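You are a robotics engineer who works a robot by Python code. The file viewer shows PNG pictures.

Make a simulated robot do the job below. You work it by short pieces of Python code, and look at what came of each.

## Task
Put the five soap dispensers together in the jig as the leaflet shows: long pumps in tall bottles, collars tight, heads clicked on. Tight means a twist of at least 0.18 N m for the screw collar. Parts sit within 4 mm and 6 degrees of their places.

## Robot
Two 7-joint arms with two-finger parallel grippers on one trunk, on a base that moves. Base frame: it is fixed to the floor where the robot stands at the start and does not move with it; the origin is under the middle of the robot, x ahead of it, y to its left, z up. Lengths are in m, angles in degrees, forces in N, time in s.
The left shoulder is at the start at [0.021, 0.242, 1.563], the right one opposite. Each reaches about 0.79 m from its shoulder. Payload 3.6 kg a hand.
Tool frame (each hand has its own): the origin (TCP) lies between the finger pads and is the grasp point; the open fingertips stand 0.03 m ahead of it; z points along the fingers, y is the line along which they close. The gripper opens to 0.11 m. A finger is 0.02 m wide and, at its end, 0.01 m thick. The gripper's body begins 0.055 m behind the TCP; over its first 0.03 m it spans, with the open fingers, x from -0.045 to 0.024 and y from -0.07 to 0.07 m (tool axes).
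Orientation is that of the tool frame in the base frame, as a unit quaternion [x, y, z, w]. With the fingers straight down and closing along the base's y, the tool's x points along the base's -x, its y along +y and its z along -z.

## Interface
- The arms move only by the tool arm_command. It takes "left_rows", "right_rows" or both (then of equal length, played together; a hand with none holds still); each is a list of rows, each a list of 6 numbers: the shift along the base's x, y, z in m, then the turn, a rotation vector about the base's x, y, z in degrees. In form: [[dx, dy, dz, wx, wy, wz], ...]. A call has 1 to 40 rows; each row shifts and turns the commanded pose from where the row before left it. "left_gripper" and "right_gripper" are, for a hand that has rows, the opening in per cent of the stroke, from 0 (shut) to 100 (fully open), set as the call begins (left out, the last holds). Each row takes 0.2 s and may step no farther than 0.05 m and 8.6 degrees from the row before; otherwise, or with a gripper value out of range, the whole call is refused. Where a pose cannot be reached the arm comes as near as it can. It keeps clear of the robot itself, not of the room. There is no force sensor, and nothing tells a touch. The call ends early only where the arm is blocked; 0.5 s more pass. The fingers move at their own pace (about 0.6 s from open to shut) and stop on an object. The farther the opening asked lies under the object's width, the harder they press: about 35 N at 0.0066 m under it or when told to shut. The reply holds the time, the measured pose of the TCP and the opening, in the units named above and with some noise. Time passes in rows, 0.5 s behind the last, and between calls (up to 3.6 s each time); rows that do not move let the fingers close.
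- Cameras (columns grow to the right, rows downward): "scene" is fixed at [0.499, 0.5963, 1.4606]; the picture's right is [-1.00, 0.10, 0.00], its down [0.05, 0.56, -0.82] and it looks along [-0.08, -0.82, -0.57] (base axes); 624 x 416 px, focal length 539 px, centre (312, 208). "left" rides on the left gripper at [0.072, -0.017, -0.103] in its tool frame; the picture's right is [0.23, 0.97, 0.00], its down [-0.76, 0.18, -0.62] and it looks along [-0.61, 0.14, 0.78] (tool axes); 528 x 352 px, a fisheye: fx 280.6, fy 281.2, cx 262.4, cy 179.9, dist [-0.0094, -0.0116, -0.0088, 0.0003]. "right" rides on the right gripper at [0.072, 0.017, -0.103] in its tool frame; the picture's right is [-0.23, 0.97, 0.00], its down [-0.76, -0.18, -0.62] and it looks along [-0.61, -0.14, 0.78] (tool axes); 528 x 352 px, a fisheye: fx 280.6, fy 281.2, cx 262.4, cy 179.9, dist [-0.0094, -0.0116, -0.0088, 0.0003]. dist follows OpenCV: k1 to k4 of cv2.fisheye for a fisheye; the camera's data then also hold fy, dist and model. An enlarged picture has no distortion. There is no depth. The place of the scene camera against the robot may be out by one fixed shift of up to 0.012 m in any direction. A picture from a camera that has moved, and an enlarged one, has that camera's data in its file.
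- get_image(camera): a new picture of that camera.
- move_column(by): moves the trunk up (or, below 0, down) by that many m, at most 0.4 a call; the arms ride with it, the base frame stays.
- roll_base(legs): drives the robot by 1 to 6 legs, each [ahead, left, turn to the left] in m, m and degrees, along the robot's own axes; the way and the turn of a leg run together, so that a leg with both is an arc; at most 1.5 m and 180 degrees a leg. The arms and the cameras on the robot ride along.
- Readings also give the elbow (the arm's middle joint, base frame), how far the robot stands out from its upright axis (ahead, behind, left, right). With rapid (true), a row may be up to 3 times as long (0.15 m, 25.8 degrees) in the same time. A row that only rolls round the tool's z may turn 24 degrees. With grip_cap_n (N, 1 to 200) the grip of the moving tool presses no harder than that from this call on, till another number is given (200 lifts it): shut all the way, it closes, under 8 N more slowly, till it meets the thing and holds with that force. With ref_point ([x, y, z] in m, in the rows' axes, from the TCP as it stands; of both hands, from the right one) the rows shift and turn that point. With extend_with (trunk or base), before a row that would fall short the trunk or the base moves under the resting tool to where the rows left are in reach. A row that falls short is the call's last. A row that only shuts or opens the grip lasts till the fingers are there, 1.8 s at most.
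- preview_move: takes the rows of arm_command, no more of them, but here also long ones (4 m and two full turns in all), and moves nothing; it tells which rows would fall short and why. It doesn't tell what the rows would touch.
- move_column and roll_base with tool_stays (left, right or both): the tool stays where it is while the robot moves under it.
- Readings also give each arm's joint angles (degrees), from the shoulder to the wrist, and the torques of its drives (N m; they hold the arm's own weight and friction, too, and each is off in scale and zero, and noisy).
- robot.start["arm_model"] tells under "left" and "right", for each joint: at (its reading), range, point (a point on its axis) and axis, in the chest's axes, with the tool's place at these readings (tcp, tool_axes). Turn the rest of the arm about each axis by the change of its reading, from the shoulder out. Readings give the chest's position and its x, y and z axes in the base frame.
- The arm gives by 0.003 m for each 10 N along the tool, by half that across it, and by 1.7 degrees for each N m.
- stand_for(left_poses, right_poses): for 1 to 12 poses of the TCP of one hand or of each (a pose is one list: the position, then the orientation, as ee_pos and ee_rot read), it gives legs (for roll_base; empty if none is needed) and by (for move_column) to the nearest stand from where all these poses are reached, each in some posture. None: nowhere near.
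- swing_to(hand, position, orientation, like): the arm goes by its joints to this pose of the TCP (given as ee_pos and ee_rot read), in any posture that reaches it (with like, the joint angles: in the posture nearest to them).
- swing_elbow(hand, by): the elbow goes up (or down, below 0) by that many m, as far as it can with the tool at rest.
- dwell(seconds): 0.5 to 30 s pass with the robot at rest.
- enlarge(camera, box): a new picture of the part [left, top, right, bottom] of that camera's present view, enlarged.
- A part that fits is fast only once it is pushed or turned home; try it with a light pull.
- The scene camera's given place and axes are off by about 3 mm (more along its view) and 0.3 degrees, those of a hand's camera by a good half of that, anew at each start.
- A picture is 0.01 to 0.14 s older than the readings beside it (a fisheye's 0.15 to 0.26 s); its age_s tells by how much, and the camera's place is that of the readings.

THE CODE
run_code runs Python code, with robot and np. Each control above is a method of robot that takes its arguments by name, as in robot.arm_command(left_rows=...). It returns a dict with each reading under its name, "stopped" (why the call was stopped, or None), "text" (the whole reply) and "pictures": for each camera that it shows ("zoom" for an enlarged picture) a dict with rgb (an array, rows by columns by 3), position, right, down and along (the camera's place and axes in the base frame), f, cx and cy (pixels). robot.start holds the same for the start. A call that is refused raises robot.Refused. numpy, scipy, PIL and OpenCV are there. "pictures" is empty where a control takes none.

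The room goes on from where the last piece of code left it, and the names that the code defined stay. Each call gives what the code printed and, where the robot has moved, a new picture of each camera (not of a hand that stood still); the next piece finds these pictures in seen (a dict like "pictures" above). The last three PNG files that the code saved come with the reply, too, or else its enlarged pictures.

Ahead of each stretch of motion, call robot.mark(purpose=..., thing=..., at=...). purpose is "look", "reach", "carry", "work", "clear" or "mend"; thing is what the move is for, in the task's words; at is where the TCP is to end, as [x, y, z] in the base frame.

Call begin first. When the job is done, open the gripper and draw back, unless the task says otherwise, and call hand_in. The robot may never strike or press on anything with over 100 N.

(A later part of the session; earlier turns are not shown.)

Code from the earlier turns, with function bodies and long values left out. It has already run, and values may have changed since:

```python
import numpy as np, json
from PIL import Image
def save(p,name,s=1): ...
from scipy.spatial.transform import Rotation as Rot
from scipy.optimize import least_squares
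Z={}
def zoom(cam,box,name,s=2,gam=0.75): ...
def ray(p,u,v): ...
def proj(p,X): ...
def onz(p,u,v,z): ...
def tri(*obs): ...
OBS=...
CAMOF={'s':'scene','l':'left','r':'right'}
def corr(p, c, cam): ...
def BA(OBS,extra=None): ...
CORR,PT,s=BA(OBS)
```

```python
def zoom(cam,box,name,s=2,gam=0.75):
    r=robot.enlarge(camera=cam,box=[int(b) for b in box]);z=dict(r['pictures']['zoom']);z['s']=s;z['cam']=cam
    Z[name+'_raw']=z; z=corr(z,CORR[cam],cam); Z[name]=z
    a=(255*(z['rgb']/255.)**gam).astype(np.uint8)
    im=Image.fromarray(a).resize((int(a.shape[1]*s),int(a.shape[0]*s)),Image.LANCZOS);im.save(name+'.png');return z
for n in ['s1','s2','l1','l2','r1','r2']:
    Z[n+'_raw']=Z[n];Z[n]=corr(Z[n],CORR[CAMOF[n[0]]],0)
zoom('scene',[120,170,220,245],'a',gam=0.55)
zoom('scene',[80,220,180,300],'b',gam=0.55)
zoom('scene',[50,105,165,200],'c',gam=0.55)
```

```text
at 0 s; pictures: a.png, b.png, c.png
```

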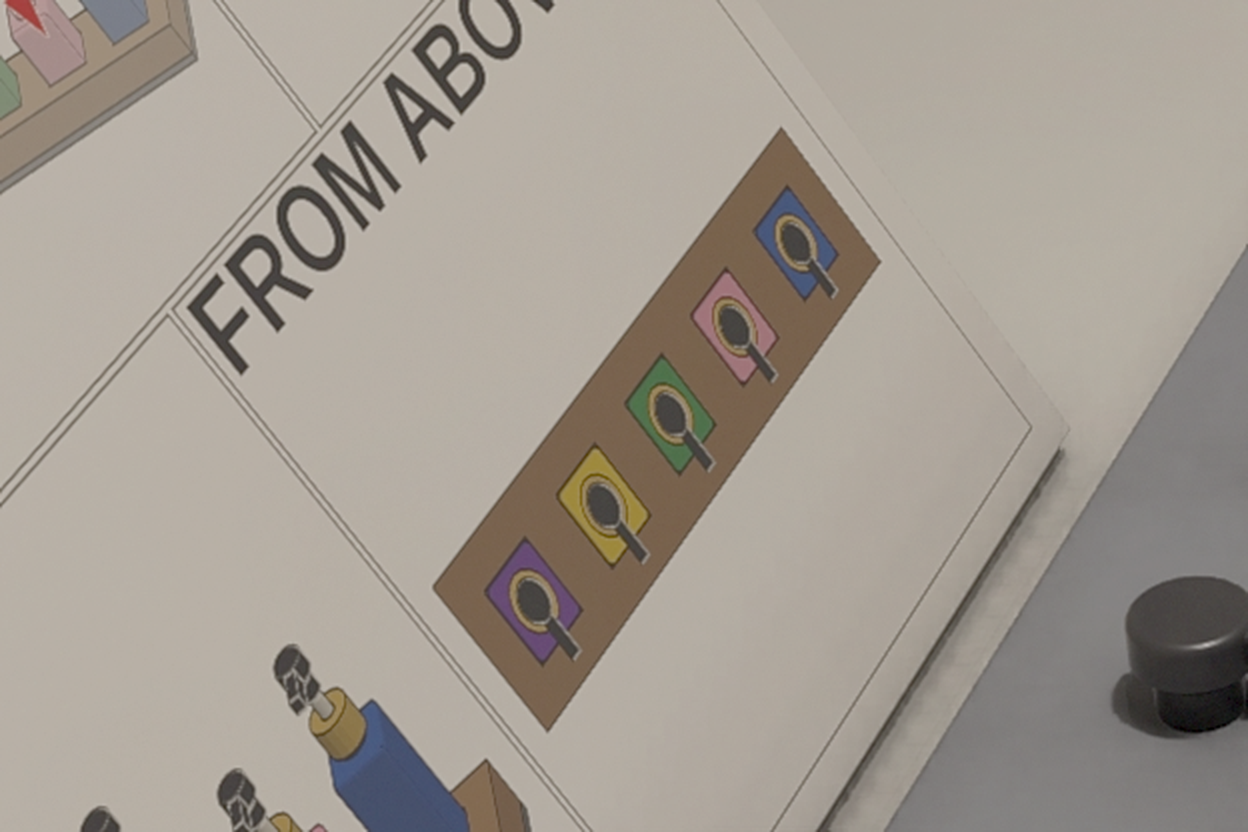

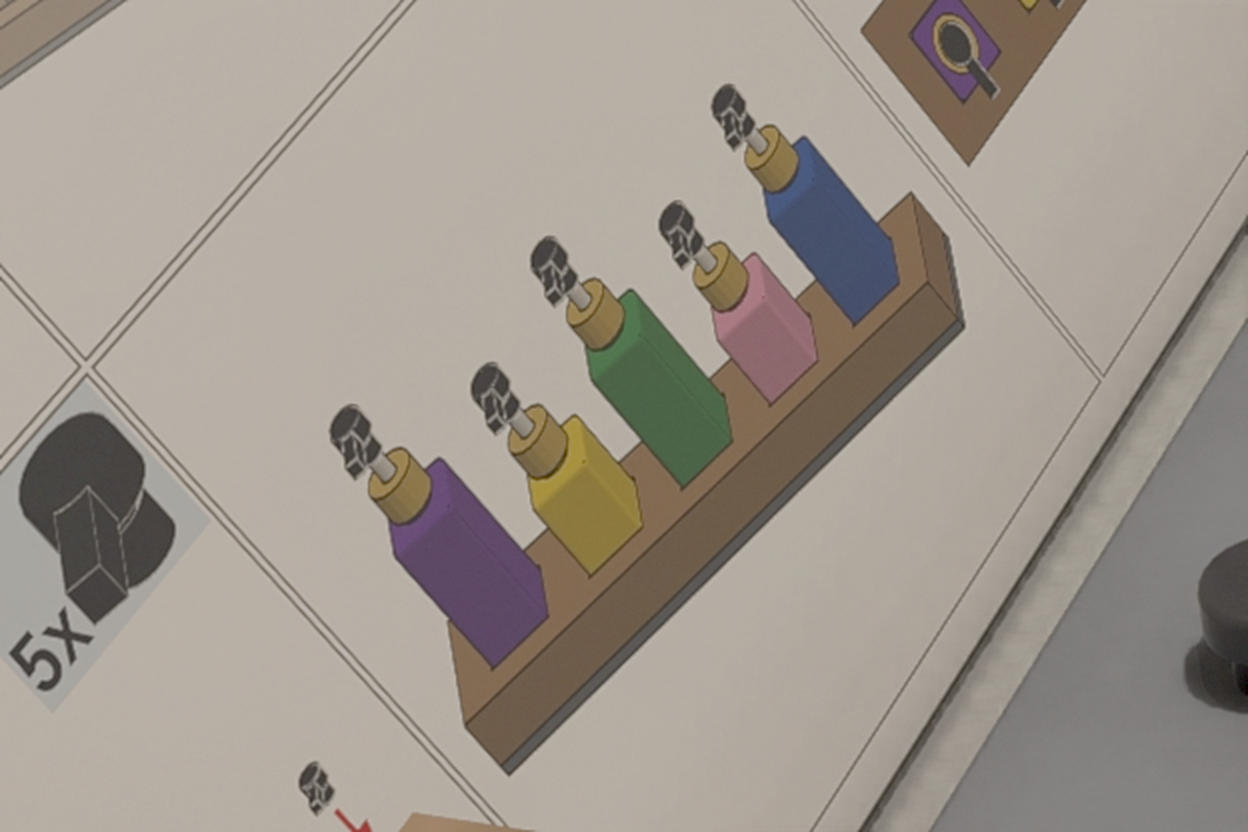

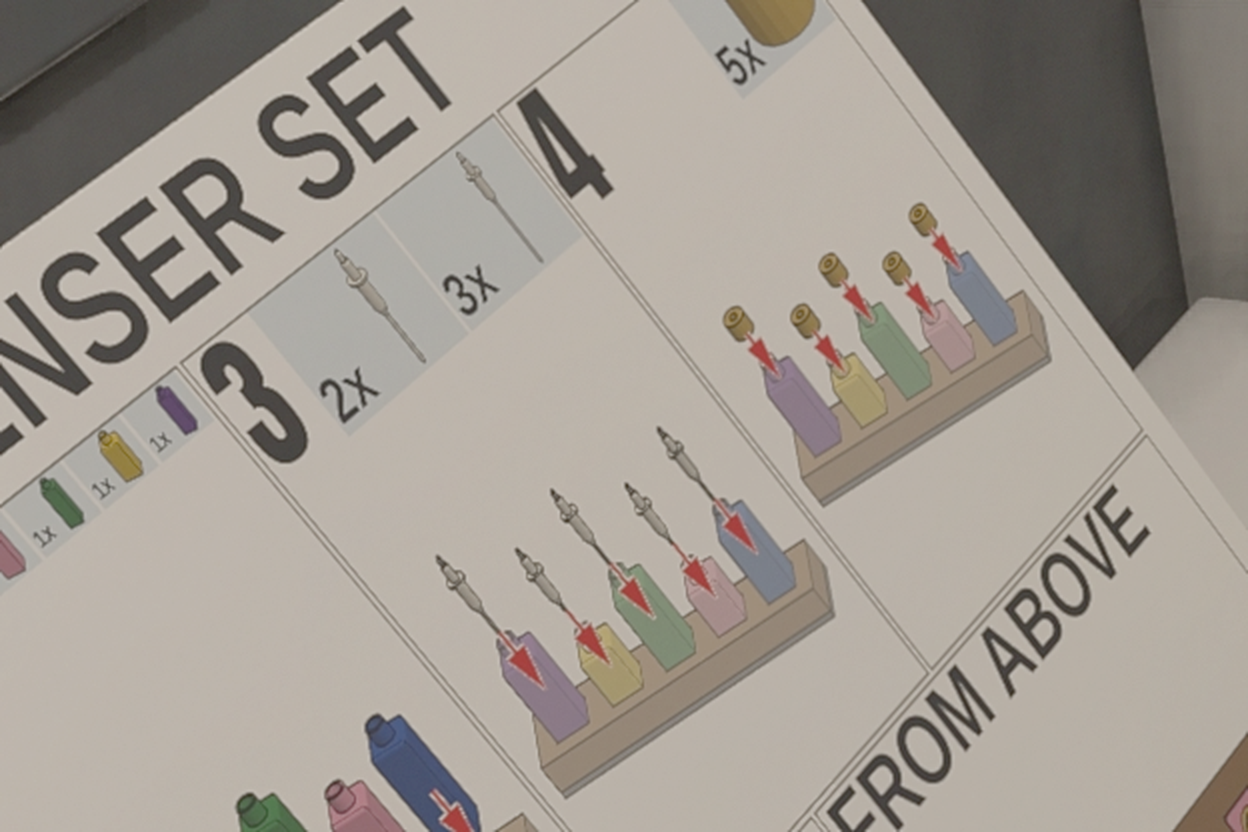

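```python
zoom('scene',[140,295,250,385],'s3',gam=0.6)
zoom('scene',[170,235,274,305],'s4',gam=0.6)
zoom('scene',[245,210,349,295],'s5',gam=0.55)
```

```text
at 0 s; pictures: s3.png, s4.png, s5.png
```

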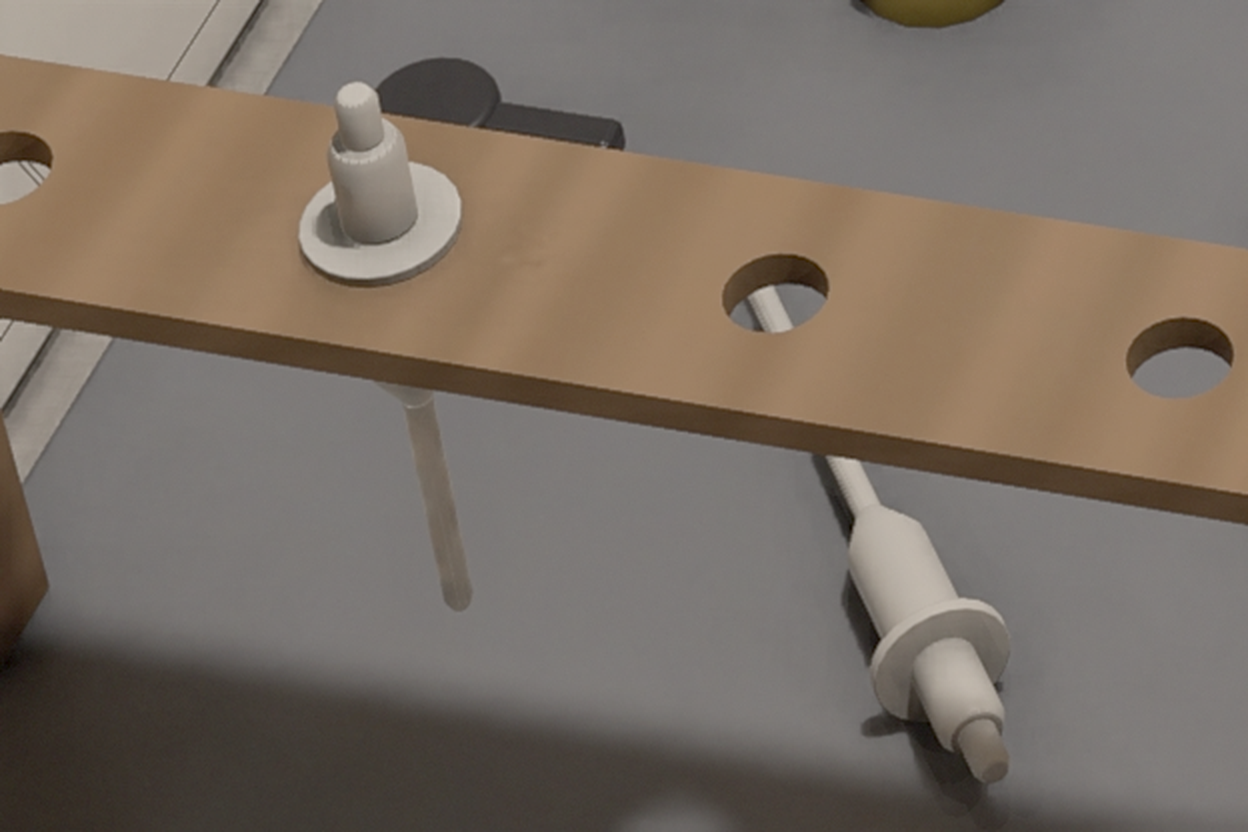

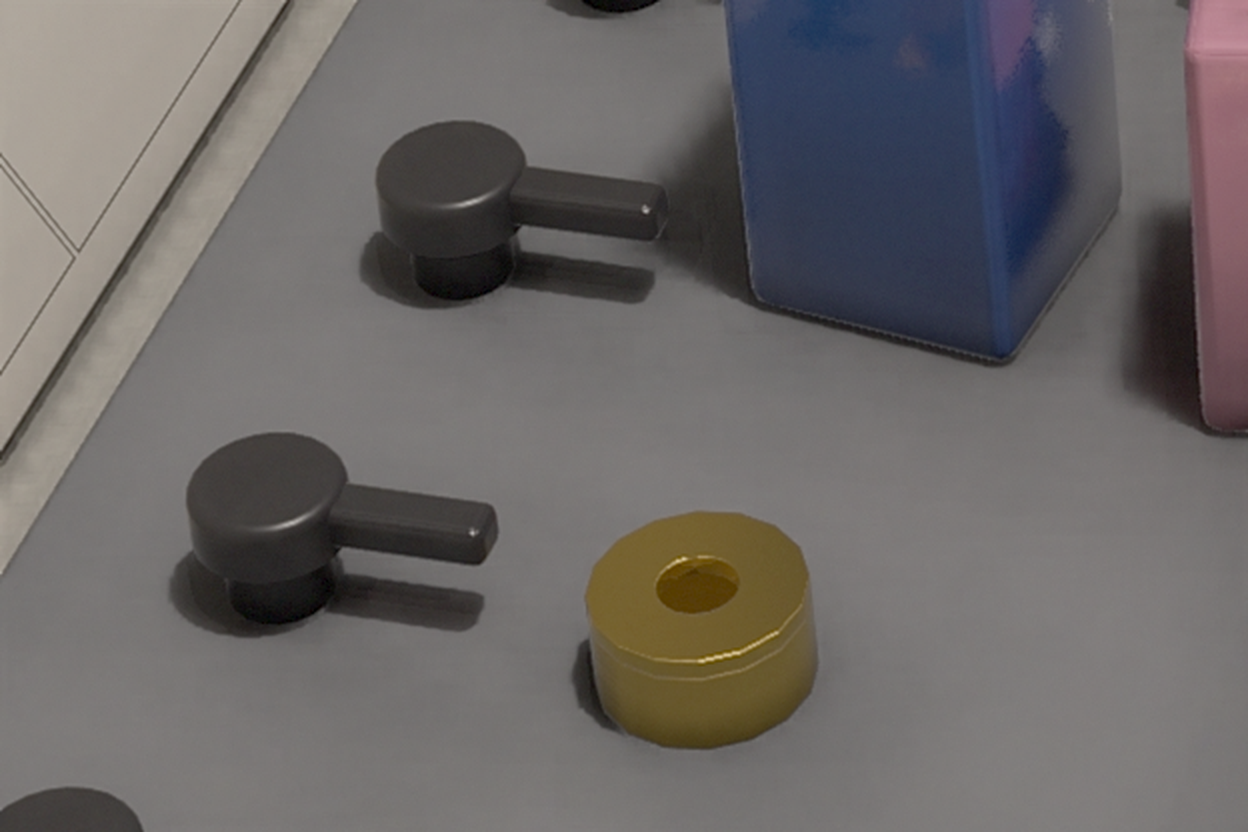

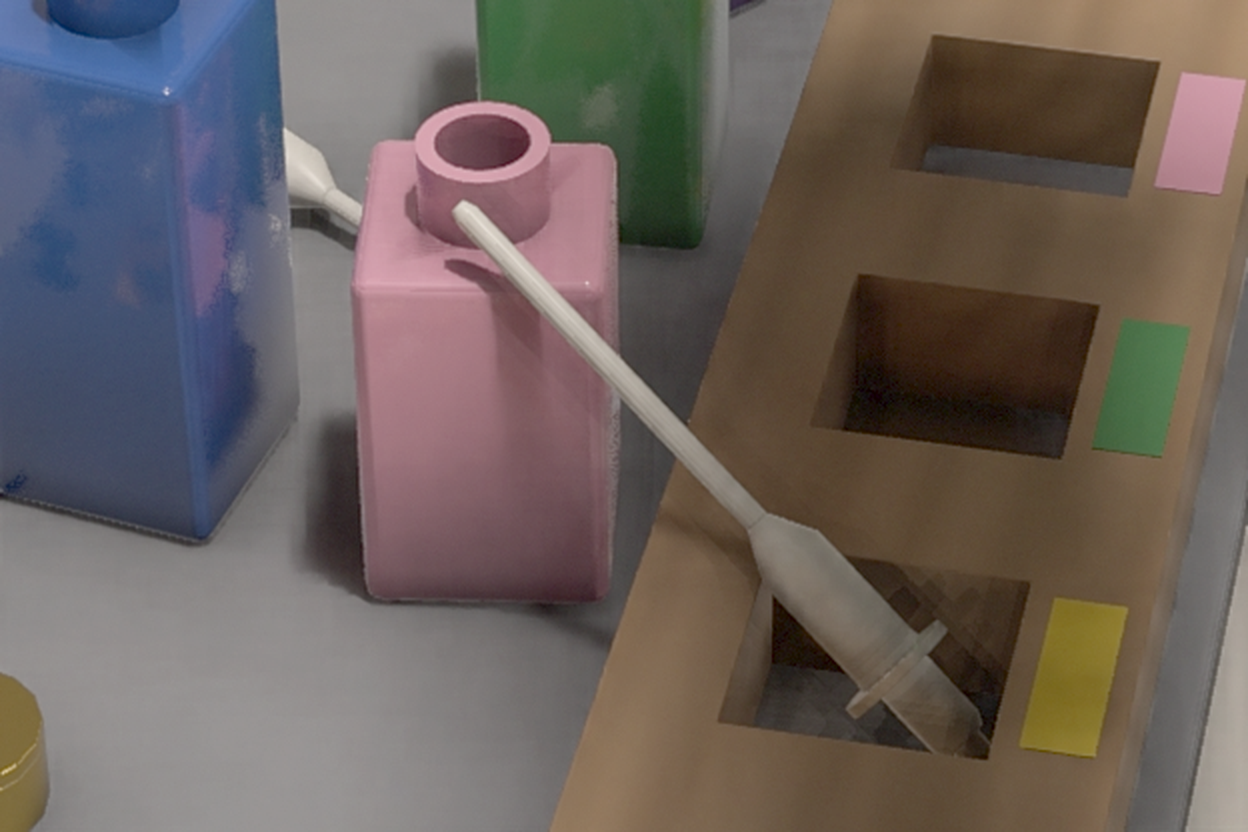

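```python
def mm(n,X,px):
    p=Z[n];return px*((np.array(X)-p['position'])@p['along'])/(p['f']*p['s'])*1000
def zat(n,u,v,xy):
    o,d=ray(n,u,v);t=(np.array(xy[:2])-o[:2])@d[:2]/(d[:2]@d[:2]);return o+t*d
print('flange',mm('s3',PT['R1fl'],161),'upper',mm('s3',PT['R1fl'],79),'stem',mm('s3',PT['R1top'],43),'tube',mm('s3',PT['R1tip'],29),'hole',mm('s3',PT['R1fl'],106), 'body',mm('s3',PT['PBfl'],88))
for nm,uv in dict(top=(357,95),shoulder=(368,142),fltop=(380,218),tip=(457,600),cone=(418,398)).items(): print(nm,zat('s3',*uv,PT['R1fl']))
print('collar',mm('s4',PT['c4'],224),mm('s4',PT['c4'],84),zat('s4',698,585,PT['c4']),zat('s4',706,673,PT['c4']))
print('head',mm('s4',PT['h4'],159),mm('s4',PT['h4'],104),zat('s4',267,487,PT['h4']),zat('s4',270,527,PT['h4']),zat('s4',281,587,PT['h4']))
print('h3',onz('s4',451,170,0.880),'spout',onz('s4',484,515,0.877),onz('s4',655,196,0.877))
print('neck',mm('s5',PT['nP'],134),mm('s5',PT['nP'],97),zat('s5',483,143,PT['nP']),zat('s5',485,205,PT['nP']))
print('pink',onz('s5',368,600,0.86),onz('s5',607,602,0.86))
print('blue',onz('s4',754,300,0.86),onz('s4',1008,364,0.86),onz('s4',1123,203,0.86))
zoom('right',[330,130,410,210],'r3',gam=0.6)
zoom('left',[140,65,215,140],'l3',gam=0.8)
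zoom('left',[205,55,285,135],'l4',gam=0.6)
```

```text
flange 21.116849831997246 upper 10.361684079054548 stem 5.522365017973186 tube 4.049703629728878 hole 13.903019144047875 body 12.745694126421945
top [0.622  0.1215 0.9986]
shoulder [0.6218 0.1214 0.9902]
fltop [0.6223 0.1216 0.9765]
tip [0.6226 0.1216 0.9015]
cone [0.6222 0.1215 0.9422]
collar 29.707007335624578 11.140127750859216 [ 0.5635 -0.0433  0.8774] [ 0.5638 -0.0433  0.8616]
head 21.39506739493849 13.994257918701901 [ 0.6215 -0.0661  0.8796] [ 0.622  -0.066   0.8725] [ 0.6218 -0.066   0.8616]
h3 [ 0.6009 -0.1319  0.88  ] spout [ 0.5926 -0.0605  0.877 ] [ 0.572  -0.1269  0.877 ]
neck 22.0421154223328 15.955859671390158 [ 0.4726 -0.1026  0.9443] [ 0.4726 -0.1026  0.9316]
pink [ 0.4955 -0.0878  0.86  ] [ 0.4548 -0.0834  0.86  ]
blue [ 0.5592 -0.1229  0.86  ] [ 0.5228 -0.1051  0.86  ] [ 0.5055 -0.14    0.86  ]
at 0 s; pictures: r3.png, l3.png, l4.png
```

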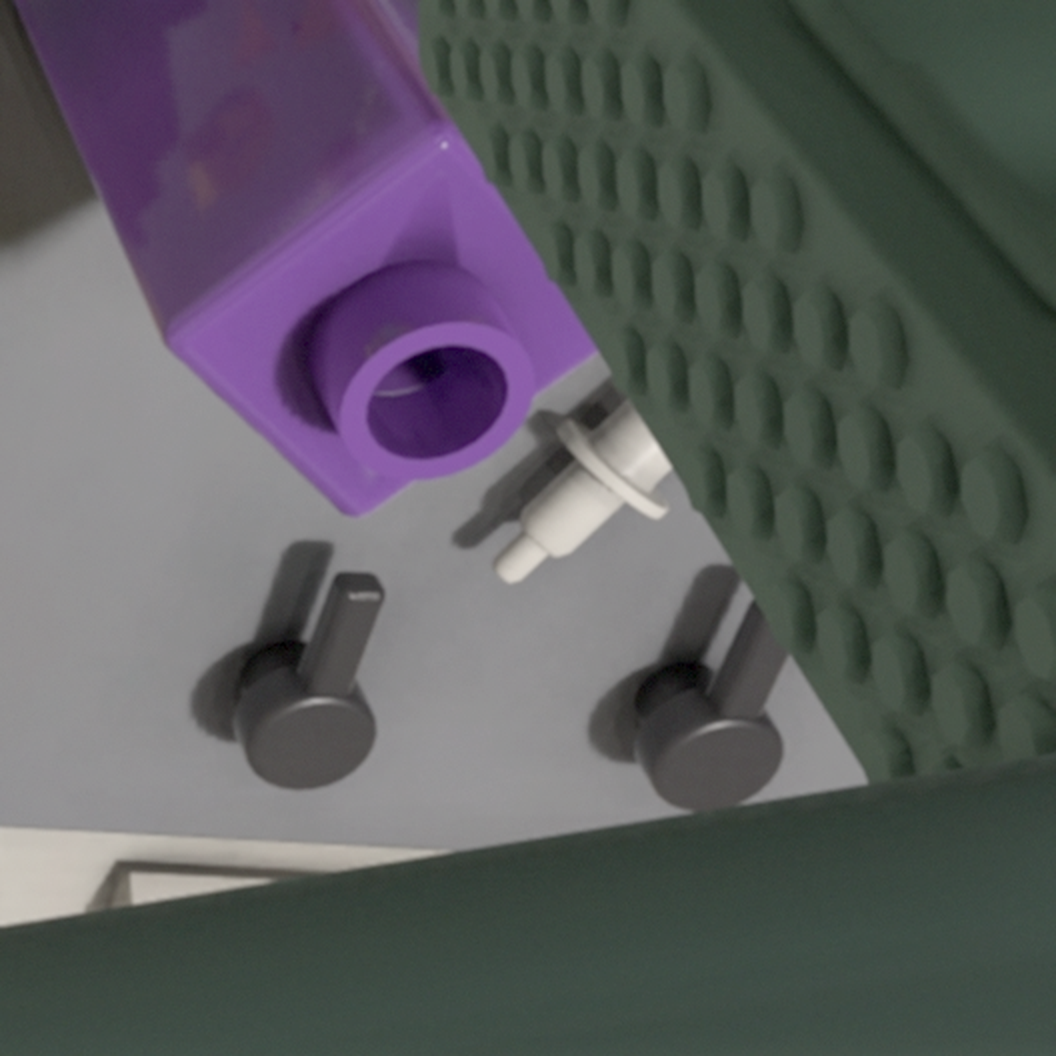

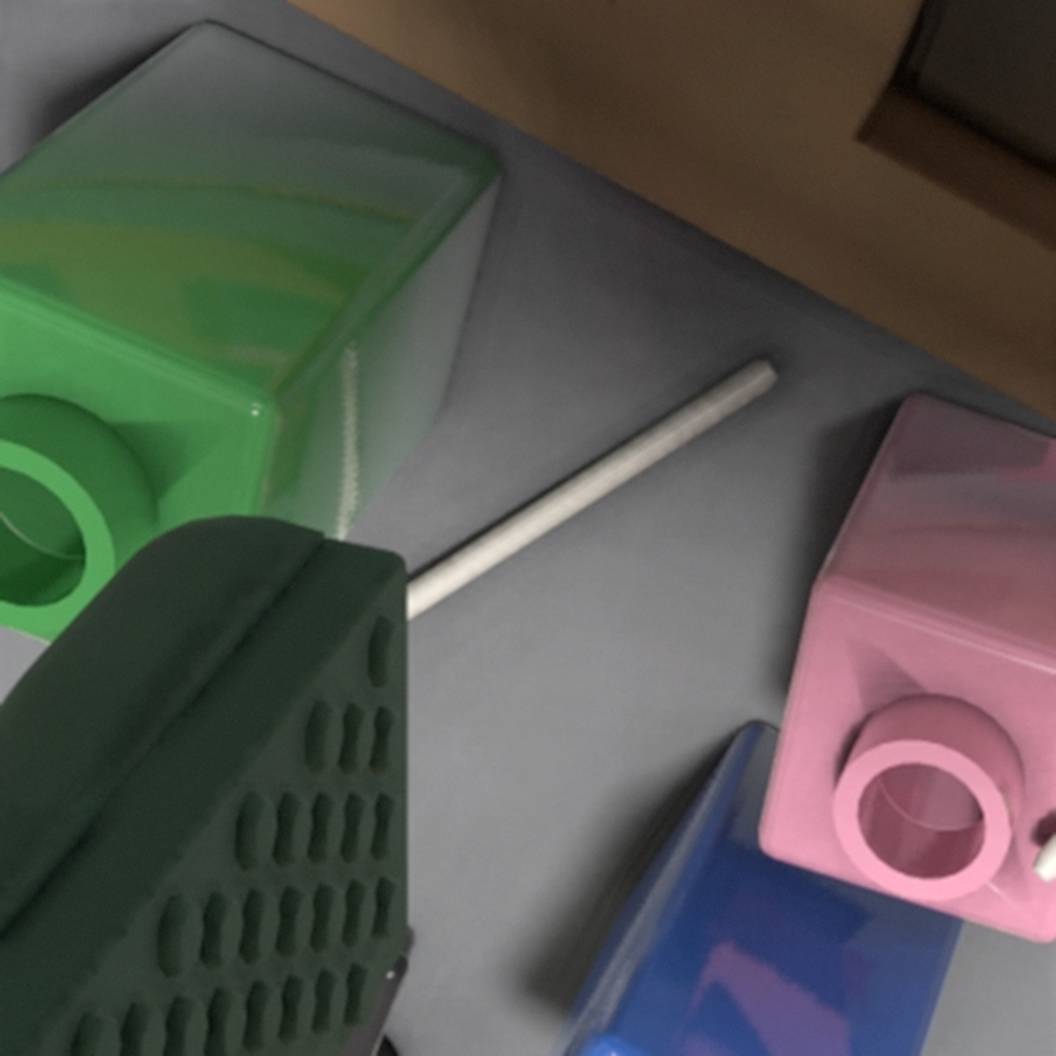

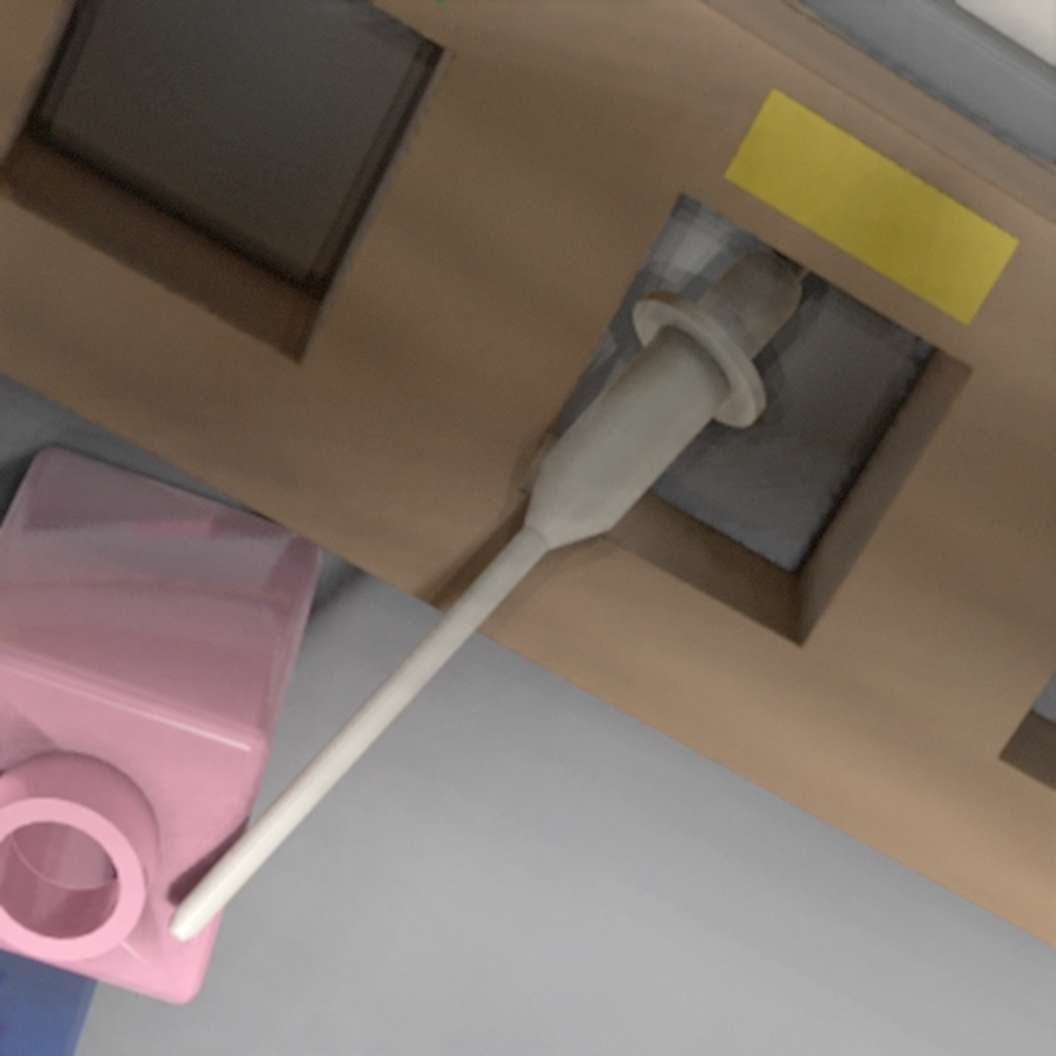

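```python
zoom('scene',[300,0,624,416],'e1',gam=0.55)
zoom('left',[300,40,528,330],'e2',gam=0.7)
zoom('right',[0,0,260,260],'e3',gam=0.7)
```

```text
at 0 s; pictures: e1.png, e2.png, e3.png
```

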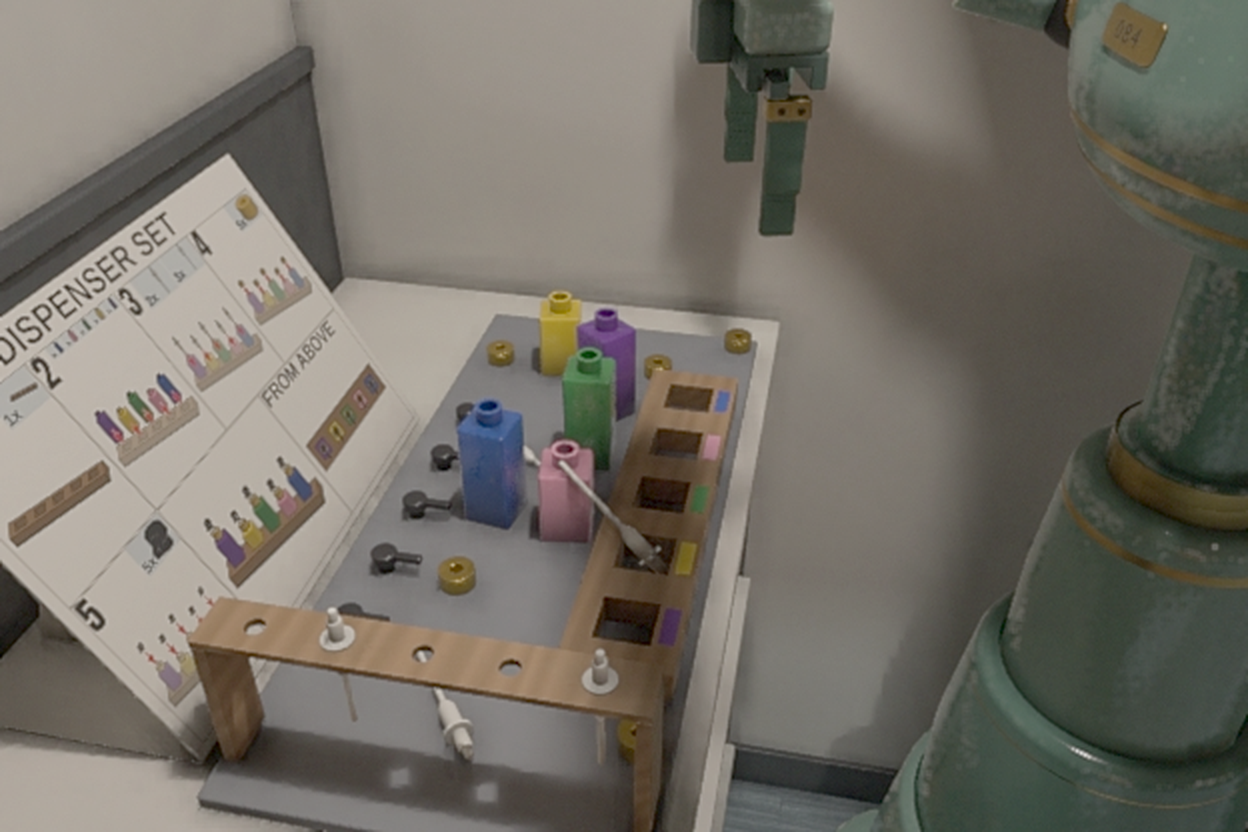

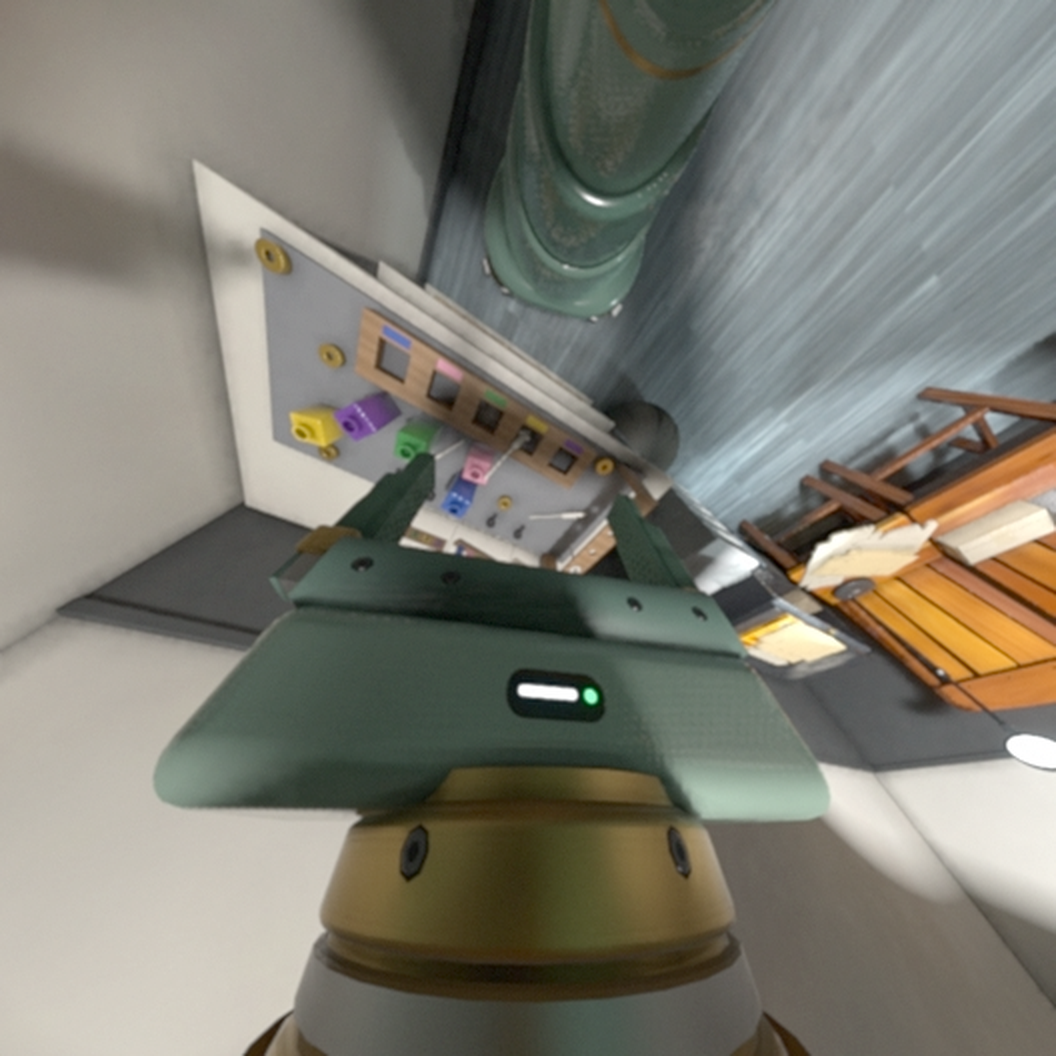

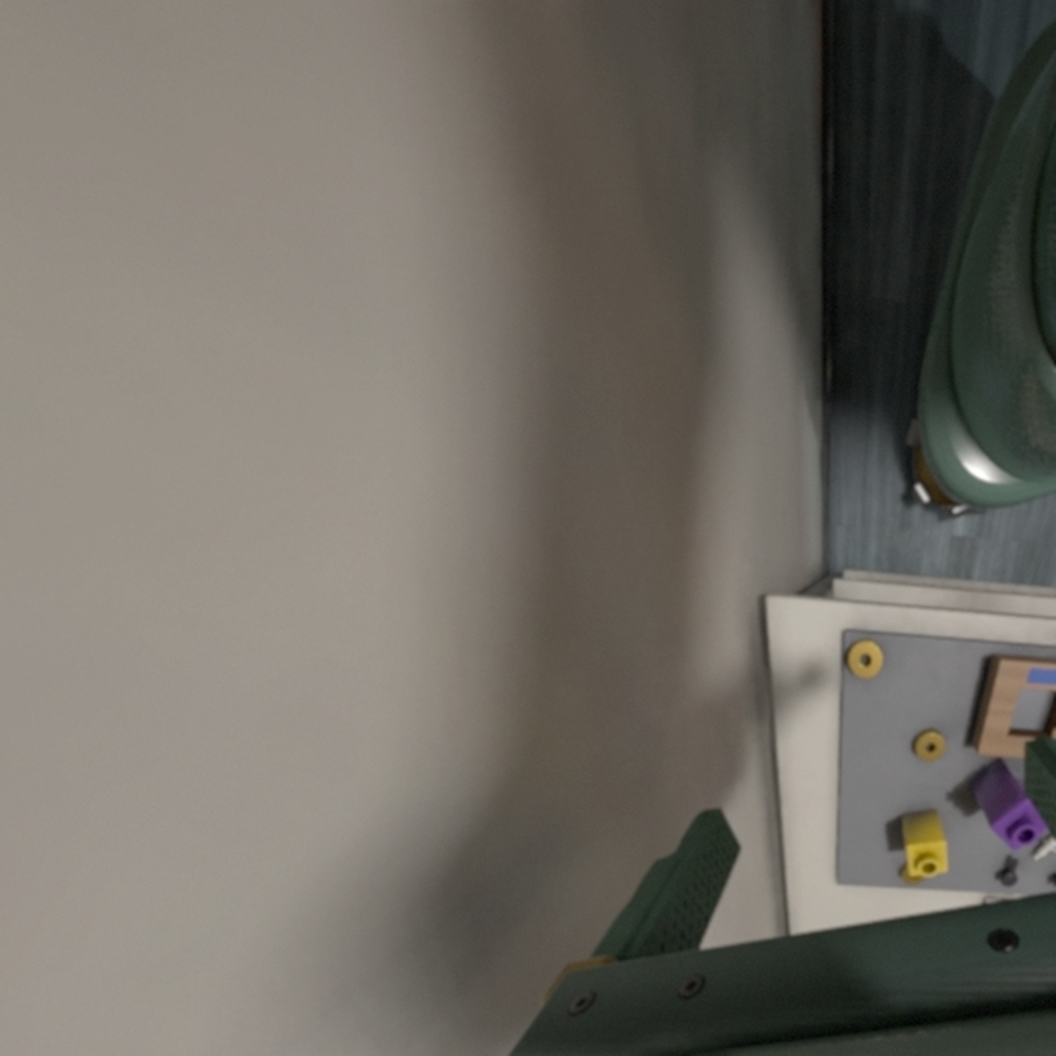

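```python
PK={}
ctr={'b':np.mean([PT['b'+c] for c in 'ABCD'],0),'p':np.mean([PT['p'+c] for c in 'ABCD'],0),'g':np.mean([PT['g'+c] for c in 'ABCD'],0),'y':(PT['yA']+PT['yD'])/2,'v':np.mean([PT['v'+c] for c in 'ABCD'],0)}
d=ctr['v']-ctr['b'];ang=np.degrees(np.arctan2(-d[0],d[1]));print('jig yaw',ang,np.linalg.norm(d)/4)
U=np.array([np.cos(np.radians(ang)),np.sin(np.radians(ang)),0]);V=np.array([-U[1],U[0],0]);ZZ=np.array([0,0,1.])
def uv(X): X=np.asarray(X);return np.array([X@U,X@V,X[2]])
def xy(u,v,z): return u*U+v*V+z*ZZ
for k in ctr: print(k,ctr[k],uv(ctr[k]))
for k in PT:
    if not(len(k)==2 and k[1] in 'ABCD' and k[0] in 'bpgyv'): print(k,uv(PT[k]))
X,e=tri(('e1',779,321),('e2',193,160),('e3',765,596));print('table corner',uv(X),e)
X,e=tri(('e1',345,278),('e2',243,504));print('table far corner',uv(X),e)
print('floor line',uv(onz('e3',832,300,0)),uv(onz('e3',832,550,0)),uv(onz('e1',735,780,0)),uv(onz('e1',880,797,0)))
print('table left corner',uv(onz('l2',948,503,0.853)))
print('leaflet low',uv(onz('e1',418,416,0.855)),uv(onz('e1',203,757,0.855)))
print('leaflet top', uv(zat('e1',229,155,xy(0.85,-0.1,0))), [uv(onz('e1',229,155,z)) for z in (1.0,1.05,1.1,1.15)])
print('rack',[uv(onz('s1',*p,0.9745)) for p in [(137,289),(65,392),(1164,440),(1139,565),(218,357),(607,419),(809,451),(1017,481)]])
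print('rack leg',[uv(onz('s1',*p,0.86)) for p in [(150,668),(174,671),(243,567)]],uv(onz('l2',718,445,.86)),uv(onz('l2',728,428,.86)))
print('PC',uv(onz('l3',768,371,0.862)),uv(onz('r3',612,470,0.8705)),uv(onz('r3',506,572,0.8724)),uv(onz('s5',328,197,0.868)))
print(uv(np.array([0.2683,-0.3825,1.171])),uv(np.array([0.0229,-0.2764,1.25])))
zoom('scene',[330,0,440,125],'g1',gam=0.5)
```

```text
jig yaw -17.21215757558526 0.07467336792105306
b [ 0.3492 -0.2416  0.8949] [ 0.4051 -0.1275  0.8949]
p [ 0.3714 -0.1704  0.8949] [ 0.4052 -0.0528  0.8949]
g [ 0.3933 -0.099   0.8949] [0.405  0.0219 0.8949]
y [ 0.4154 -0.0274  0.895 ] [0.4049 0.0967 0.895 ]
v [0.4376 0.0437 0.895 ] [0.4051 0.1712 0.895 ]
c1 [ 0.3753 -0.2864  0.8779]
c2 [ 0.4502 -0.2159  0.8775]
c3 [ 0.6174 -0.2093  0.8784]
c4 [0.5511 0.1254 0.8777]
c5 [0.3797 0.2513 0.8792]
nY [ 0.5499 -0.2092  0.9456]
nV [ 0.4866 -0.1356  0.9731]
nG [ 0.4855 -0.0609  0.9724]
nP [0.482  0.0419 0.9452]
nB [0.5466 0.0347 0.9734]
h1 [ 0.6137 -0.0884  0.8803]
h2 [ 0.6133 -0.019   0.8798]
h4 [0.6134 0.1209 0.8801]
h5 [0.6125 0.1895 0.8812]
PAtip [0.4811 0.0592 0.9432]
PAfl [0.4022 0.0913 0.8868]
PBtip [0.5631 0.1942 0.8641]
PBtop [0.4858 0.2928 0.8752]
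PBfl [0.4989 0.2752 0.8745]
R1top [0.5578 0.3009 0.9997]
R1fl [0.5585 0.3003 0.9766]
R1tip [0.5587 0.3007 0.9011]
R2tip [0.3954 0.3011 0.9005]
mat1 [ 0.3565 -0.3067  0.8598]
mat2 [ 0.6522 -0.305   0.8621]
jig1 [ 0.3634 -0.1723  0.8938]
jig2 [ 0.4468 -0.1719  0.8944]
jig3 [0.4458 0.2163 0.8949]
table corner [ 0.3373 -0.3763  0.8492] [0.0005 0.0008 0.0004]
table far corner [ 0.8726 -0.384   0.8456] [0.0006 0.0006]
floor line [-0.0619 -0.3848  0.    ] [ 0.3108 -0.3788  0.    ] [ 0.3385 -0.3928  0.    ] [ 0.1103 -0.4071  0.    ]
table left corner [0.3362 0.4128 0.853 ]
leaflet low [ 0.6707 -0.1018  0.855 ] [0.6681 0.315  0.855 ]
leaflet top [ 0.8255 -0.1155  1.106 ] [array([ 0.9855, -0.3686,  1.    ]), array([ 0.91  , -0.2492,  1.05  ]), array([ 0.8345, -0.1298,  1.1   ]), array([ 0.759 , -0.0104,  1.15  ])]
rack [array([0.6473, 0.281 , 0.9745]), array([0.6465, 0.3201, 0.9745]), array([0.3614, 0.2785, 0.9745]), array([0.3605, 0.3196, 0.9745]), array([0.6133, 0.3003, 0.9745]), array([0.5041, 0.3005, 0.9745]), array([0.4497, 0.3005, 0.9745]), array([0.3954, 0.2996, 0.9745])]
rack leg [array([0.6487, 0.3186, 0.86  ]), array([0.6414, 0.3182, 0.86  ]), array([0.6396, 0.2793, 0.86  ])] [0.3699 0.287  0.86  ] [0.3611 0.285  0.86  ]
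PC [ 0.4743 -0.0001  0.862 ] [ 0.5631 -0.0508  0.8705] [ 0.583  -0.0621  0.8724] [ 0.5335 -0.0369  0.868 ]
[ 0.3695 -0.286   1.171 ] [ 0.1037 -0.2572  1.25  ]
at 0 s; pictures: g1.png
```

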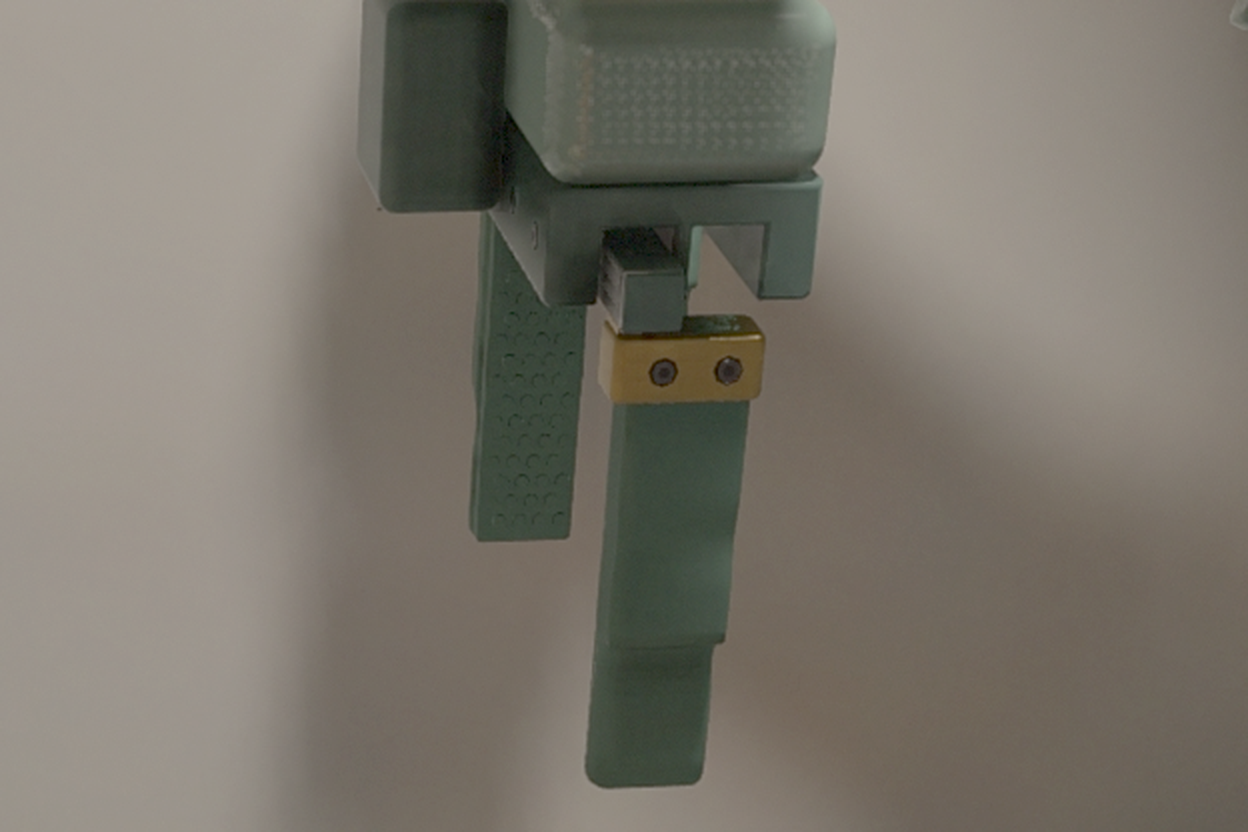

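```python
def Rtool(yaw=0,tilt=0,roll=0):
    # yaw (deg, against jig axes) of the pitch plane, tilt: fingers pitched forward, roll about tool z
    R0=Rot.from_quat([0,1,0,0])
    return Rot.from_euler('z',ang+yaw,degrees=True)*Rot.from_euler('y',-tilt,degrees=True)*R0*Rot.from_euler('z',roll,degrees=True)
def pose(p,R): return [float(x) for x in list(p)+list(R.as_quat())]
print(Rtool(0,30).as_matrix())
for nm,kw in dict(
  h3r=dict(right_poses=[pose(xy(0.613,0.051,0.895),Rtool())]),
  h3l=dict(left_poses=[pose(xy(0.613,0.051,0.895),Rtool())]),
  allr=dict(right_poses=[pose(xy(*p),Rtool()) for p in [(0.613,-0.088,0.895),(0.613,0.19,0.895),(0.617,-0.209,0.895),(0.375,-0.286,0.895),(0.405,0.171,1.1),(0.405,-0.127,1.1)]]),
  both=dict(right_poses=[pose(xy(*p),Rtool()) for p in [(0.613,0.051,0.895),(0.617,-0.209,0.895),(0.375,-0.286,0.895),(0.405,0.171,1.1),(0.405,-0.127,1.1)]],
            left_poses=[pose(xy(*p),Rtool()) for p in [(0.613,0.12,0.895),(0.613,0.19,0.895),(0.558,0.30,1.1),(0.405,0.171,1.1),(0.38,0.25,0.895)]]),
  ).items():
    r=robot.stand_for(**kw);print(nm,r['text'])
for z in (0.1,0.2,0.3,0.4): print('pouf',z,uv(onz('l2',800,270,z)),uv(onz('l2',800,165,z)),uv(onz('l2',972,320,z)))
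print('base', [uv(onz('e2',*p,0.05)) for p in [(490,265),(560,315),(620,305)]])
print('doors',tri(('l2',697,262),('r2',428,238)),tri(('l2',608,168),('r2',208,200)))
print(uv(tri(('l2',697,262),('r2',428,238))[0]),uv(tri(('l2',608,168),('r2',208,200))[0]))
```

```text
[[-0.8272  0.2959  0.4776]
 [ 0.2563  0.9552 -0.148 ]
 [-0.5    -0.     -0.866 ]]
h3r legs: []
by: -0.6
h3l legs: [[0.0, 0.0, -30.0]]
by: -0.5
allr legs: [[0.075, 0.075, 0.0]]
by: -0.6
both legs: [[0.075, 0.075, 0.0], [0.0, 0.0, -15.0]]
by: -0.4
pouf 0.1 [0.3161 0.6524 0.1   ] [0.2379 0.5717 0.1   ] [0.255  0.8682 0.1   ]
pouf 0.2 [0.3129 0.6009 0.2   ] [0.2412 0.5268 0.2   ] [0.2569 0.799  0.2   ]
pouf 0.3 [0.3098 0.5494 0.3   ] [0.2444 0.4819 0.3   ] [0.2587 0.7298 0.3   ]
pouf 0.4 [0.3066 0.4979 0.4   ] [0.2477 0.437  0.4   ] [0.2606 0.6606 0.4   ]
base [array([ 0.1866, -0.1891,  0.05  ]), array([0.1717, 0.1035, 0.05  ]), array([0.0321, 0.2851, 0.05  ])]
doors (array([0.4382, 0.2653, 0.4795]), array([0.0003, 0.0003])) (array([0.4384, 0.2636, 0.147 ]), array([0.0007, 0.0007]))
[0.34   0.3831 0.4795] [0.3408 0.3816 0.147 ]
at 0 s; pictures: scene
```

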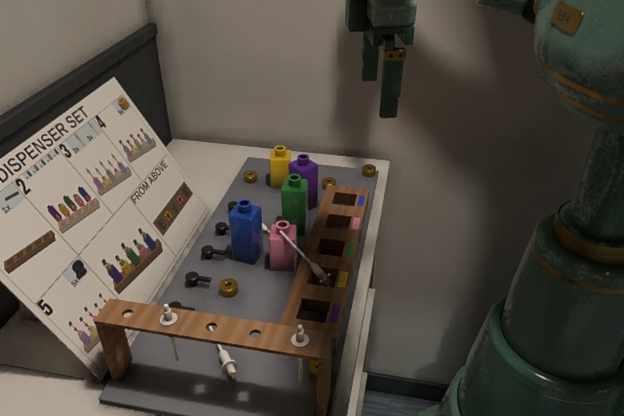

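```python
AM=robot.start['arm_model']
def chest_of(r):
    A=np.array(r['chest axes']).T;Uu,_,Vt=np.linalg.svd(A);return np.array(r['chest position']),Uu@Vt
def rod(a,t):
    K=np.array([[0,-a[2],a[1]],[a[2],0,-a[0]],[-a[1],a[0],0]]);return np.eye(3)+np.sin(t)*K+(1-np.cos(t))*K@K
for h in AM:
    AM[h]['ax']=np.array(AM[h]['axis']);AM[h]['ax']/=np.linalg.norm(AM[h]['ax'],axis=1)[:,None]
    T=np.array(AM[h]['tool_axes']).T;a,_,b=np.linalg.svd(T);AM[h]['T']=a@b;AM[h]['pt']=np.array(AM[h]['point']);AM[h]['rg']=np.array(AM[h]['range'])
def fk(h,q,ch):
    m=AM[h];R=ch[1].copy();t=ch[0].copy();P=[];A=[]
    for i in range(7):
        p=R@m['pt'][i]+t;P.append(p);A.append(R@m['ax'][i])
        R=R@rod(m['ax'][i],np.radians(q[i]-m['at'][i]));t=p-R@m['pt'][i]
    return R@np.array(m['tcp'])+t,R@m['T'],np.array(P),np.array(A)
def ik(h,p,R,q0,ch,it=60,null=0.0,qn=None):
    q=np.array(q0,float);rg=AM[h]['rg'];Rm=R.as_matrix()
    for k in range(it):
        x,T,P,A=fk(h,q,ch);e=np.r_[p-x,0.2*Rot.from_matrix(Rm@T.T).as_rotvec()]
        if np.linalg.norm(e)<2e-5 and (null==0 or k>3): break
        J=np.r_[np.cross(A,x-P).T,0.2*A.T];free=np.ones(7,bool)
        for rep in range(3):
            Jf=J*free;Jp=Jf.T@np.linalg.inv(Jf@Jf.T+1e-4*np.eye(6));dq=Jp@e
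            if null and k<3:
                mid=rg.mean(1);x_=(q-mid)/(rg[:,1]-mid);dq=dq+(np.eye(7)*free-Jp@Jf)@(-null*x_**5)
            dq=np.degrees(dq);m=np.abs(dq).max()
            if m>15: dq*=15/m
            bad=((q+dq<rg[:,0])|(q+dq>rg[:,1]))&free
            if not bad.any(): break
            free&=~bad
        q=np.clip(q+dq,rg[:,0],rg[:,1])
    x,T,P,A=fk(h,q,ch);return q,np.linalg.norm(p-x),np.degrees(Rot.from_matrix(Rm@T.T).magnitude()),P[3]
S=robot.start;ch=chest_of(S)
for h in AM: 
    x,T,P,A=fk(h,S[h+'_joint angles'],ch);print(h,x,P[3],np.linalg.norm(P[3]-P[1]),np.linalg.norm(P[5]-P[3]))
r=robot.preview_move(right_rows=[[0.1,0.1,-0.05,0,0,0],[0.15,0.1,-0.2,0,0,0]]);print(r)
for by_ in [(0.70,0.0),(0.75,0.0),(0.8,0),(0.85,0)]:
  for z in (0.6,0.75,0.9,1.05):
    r=robot.stand_for(right_poses=[pose([by_[0]-0.1,-0.24,z],Rot.from_quat([0,1,0,0]))]);print(by_[0]-0.1,z,r['text'].replace('\n',' '))
```

```text
left [ 0.3455 -0.0431  1.2173] [0.3253 0.2337 1.49  ] 0.31343059927735767 0.28944698956688586
right [ 0.2682 -0.3821  1.1704] [ 0.0224 -0.2751  1.2517] 0.3133323454127588 0.28946889021624966
{'stopped': None, 'text': 'right hand would fall short: row 2 (row 2: the arm is stretched; short by 0.078 m and 0.0 degrees; the last pose is in reach with the trunk moved by -0.2 m; with extend_with the robot looks for a place from which the rows are in reach)', 'right hand would fall short': 'row 2 (row 2: the arm is stretched; short by 0.078 m and 0.0 degrees; the last pose is in reach with the trunk moved by -0.2 m; with extend_with the robot looks for a place from which the rows are in reach)', 'pictures': {}}
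0.6 0.6 legs: [] by: -0.6
0.6 0.75 legs: [] by: -0.6
0.6 0.9 legs: [] by: -0.5
0.6 1.05 legs: [[0.075, 0.075, 0.0]] by: -0.3
0.65 0.6 legs: [[0.0, 0.0, 15.0]] by: -0.6
0.65 0.75 legs: [] by: -0.6
0.65 0.9 legs: [[0.0, 0.0, 15.0]] by: -0.5
0.65 1.05 legs: [[0.075, 0.075, 0.0], [0.0, 0.0, 15.0]] by: -0.3
0.7000000000000001 0.6 legs: [[0.0, 0.0, 30.0]] by: -0.6
0.7000000000000001 0.75 legs: [[0.0, 0.0, 15.0]] by: -0.6
0.7000000000000001 0.9 legs: [[0.075, 0.075, 0.0]] by: -0.6
0.7000000000000001 1.05 legs: [[0.075, 0.075, 0.0], [0.0, 0.0, 30.0]] by: -0.3
0.75 0.6 legs: [[0.075, 0.075, 0.0], [0.0, 0.0, 30.0]] by: -0.6
0.75 0.75 legs: [[0.075, 0.075, 0.0], [0.0, 0.0, 15.0]] by: -0.6
0.75 0.9 legs: [[0.075, 0.075, 0.0], [0.0, 0.0, 30.0]] by: -0.5
0.75 1.05 legs: [[0.075, 0.075, 0.0], [0.0, 0.0, 30.0]] by: -0.4
at 0 s; pictures: scene
```

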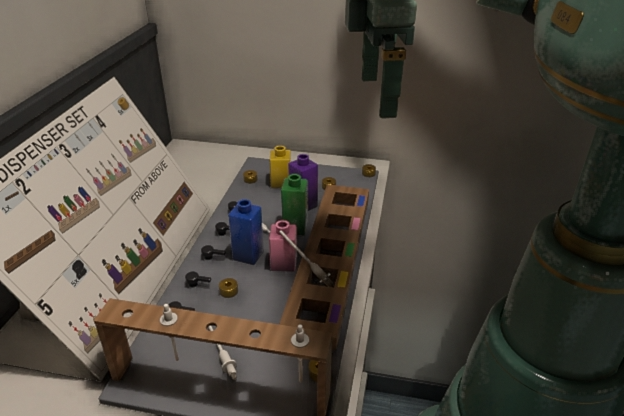

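```python
def ony(p,u,v,y):
    o,d=ray(p,u,v);return o+d*(y-o[1])/d[1]
for p in [(1070,100),(1100,180),(1192,255),(1147,402),(1075,445),(1010,595),(975,610),(930,730),(880,810),(840,828)]: print(p,ony('e1',*p,0.0))
zoom('scene',[420,190,624,416],'t1',gam=0.5)
zoom('left',[200,0,330,60],'t2',gam=0.6)
for k in ['left','right']:
    Image.fromarray(robot.get_image(camera=k)['pictures'][k]['rgb']).resize((1056,704))
zoom('right',[100,0,528,120],'t3',gam=0.6)
```

```text
(1070, 100) [0.172  0.     1.2526]
(1100, 180) [0.1402 0.     1.2017]
(1192, 255) [0.0633 0.     1.1472]
(1147, 402) [0.0607 0.     1.0319]
(1075, 445) [0.1056 0.     0.9972]
(1010, 595) [0.1235 0.     0.8497]
(975, 610) [0.1499 0.     0.8356]
(930, 730) [0.1631 0.     0.6905]
(880, 810) [0.1931 0.     0.5805]
(840, 828) [0.2288 0.     0.5579]
at 0 s; pictures: t1.png, t2.png, t3.png
```

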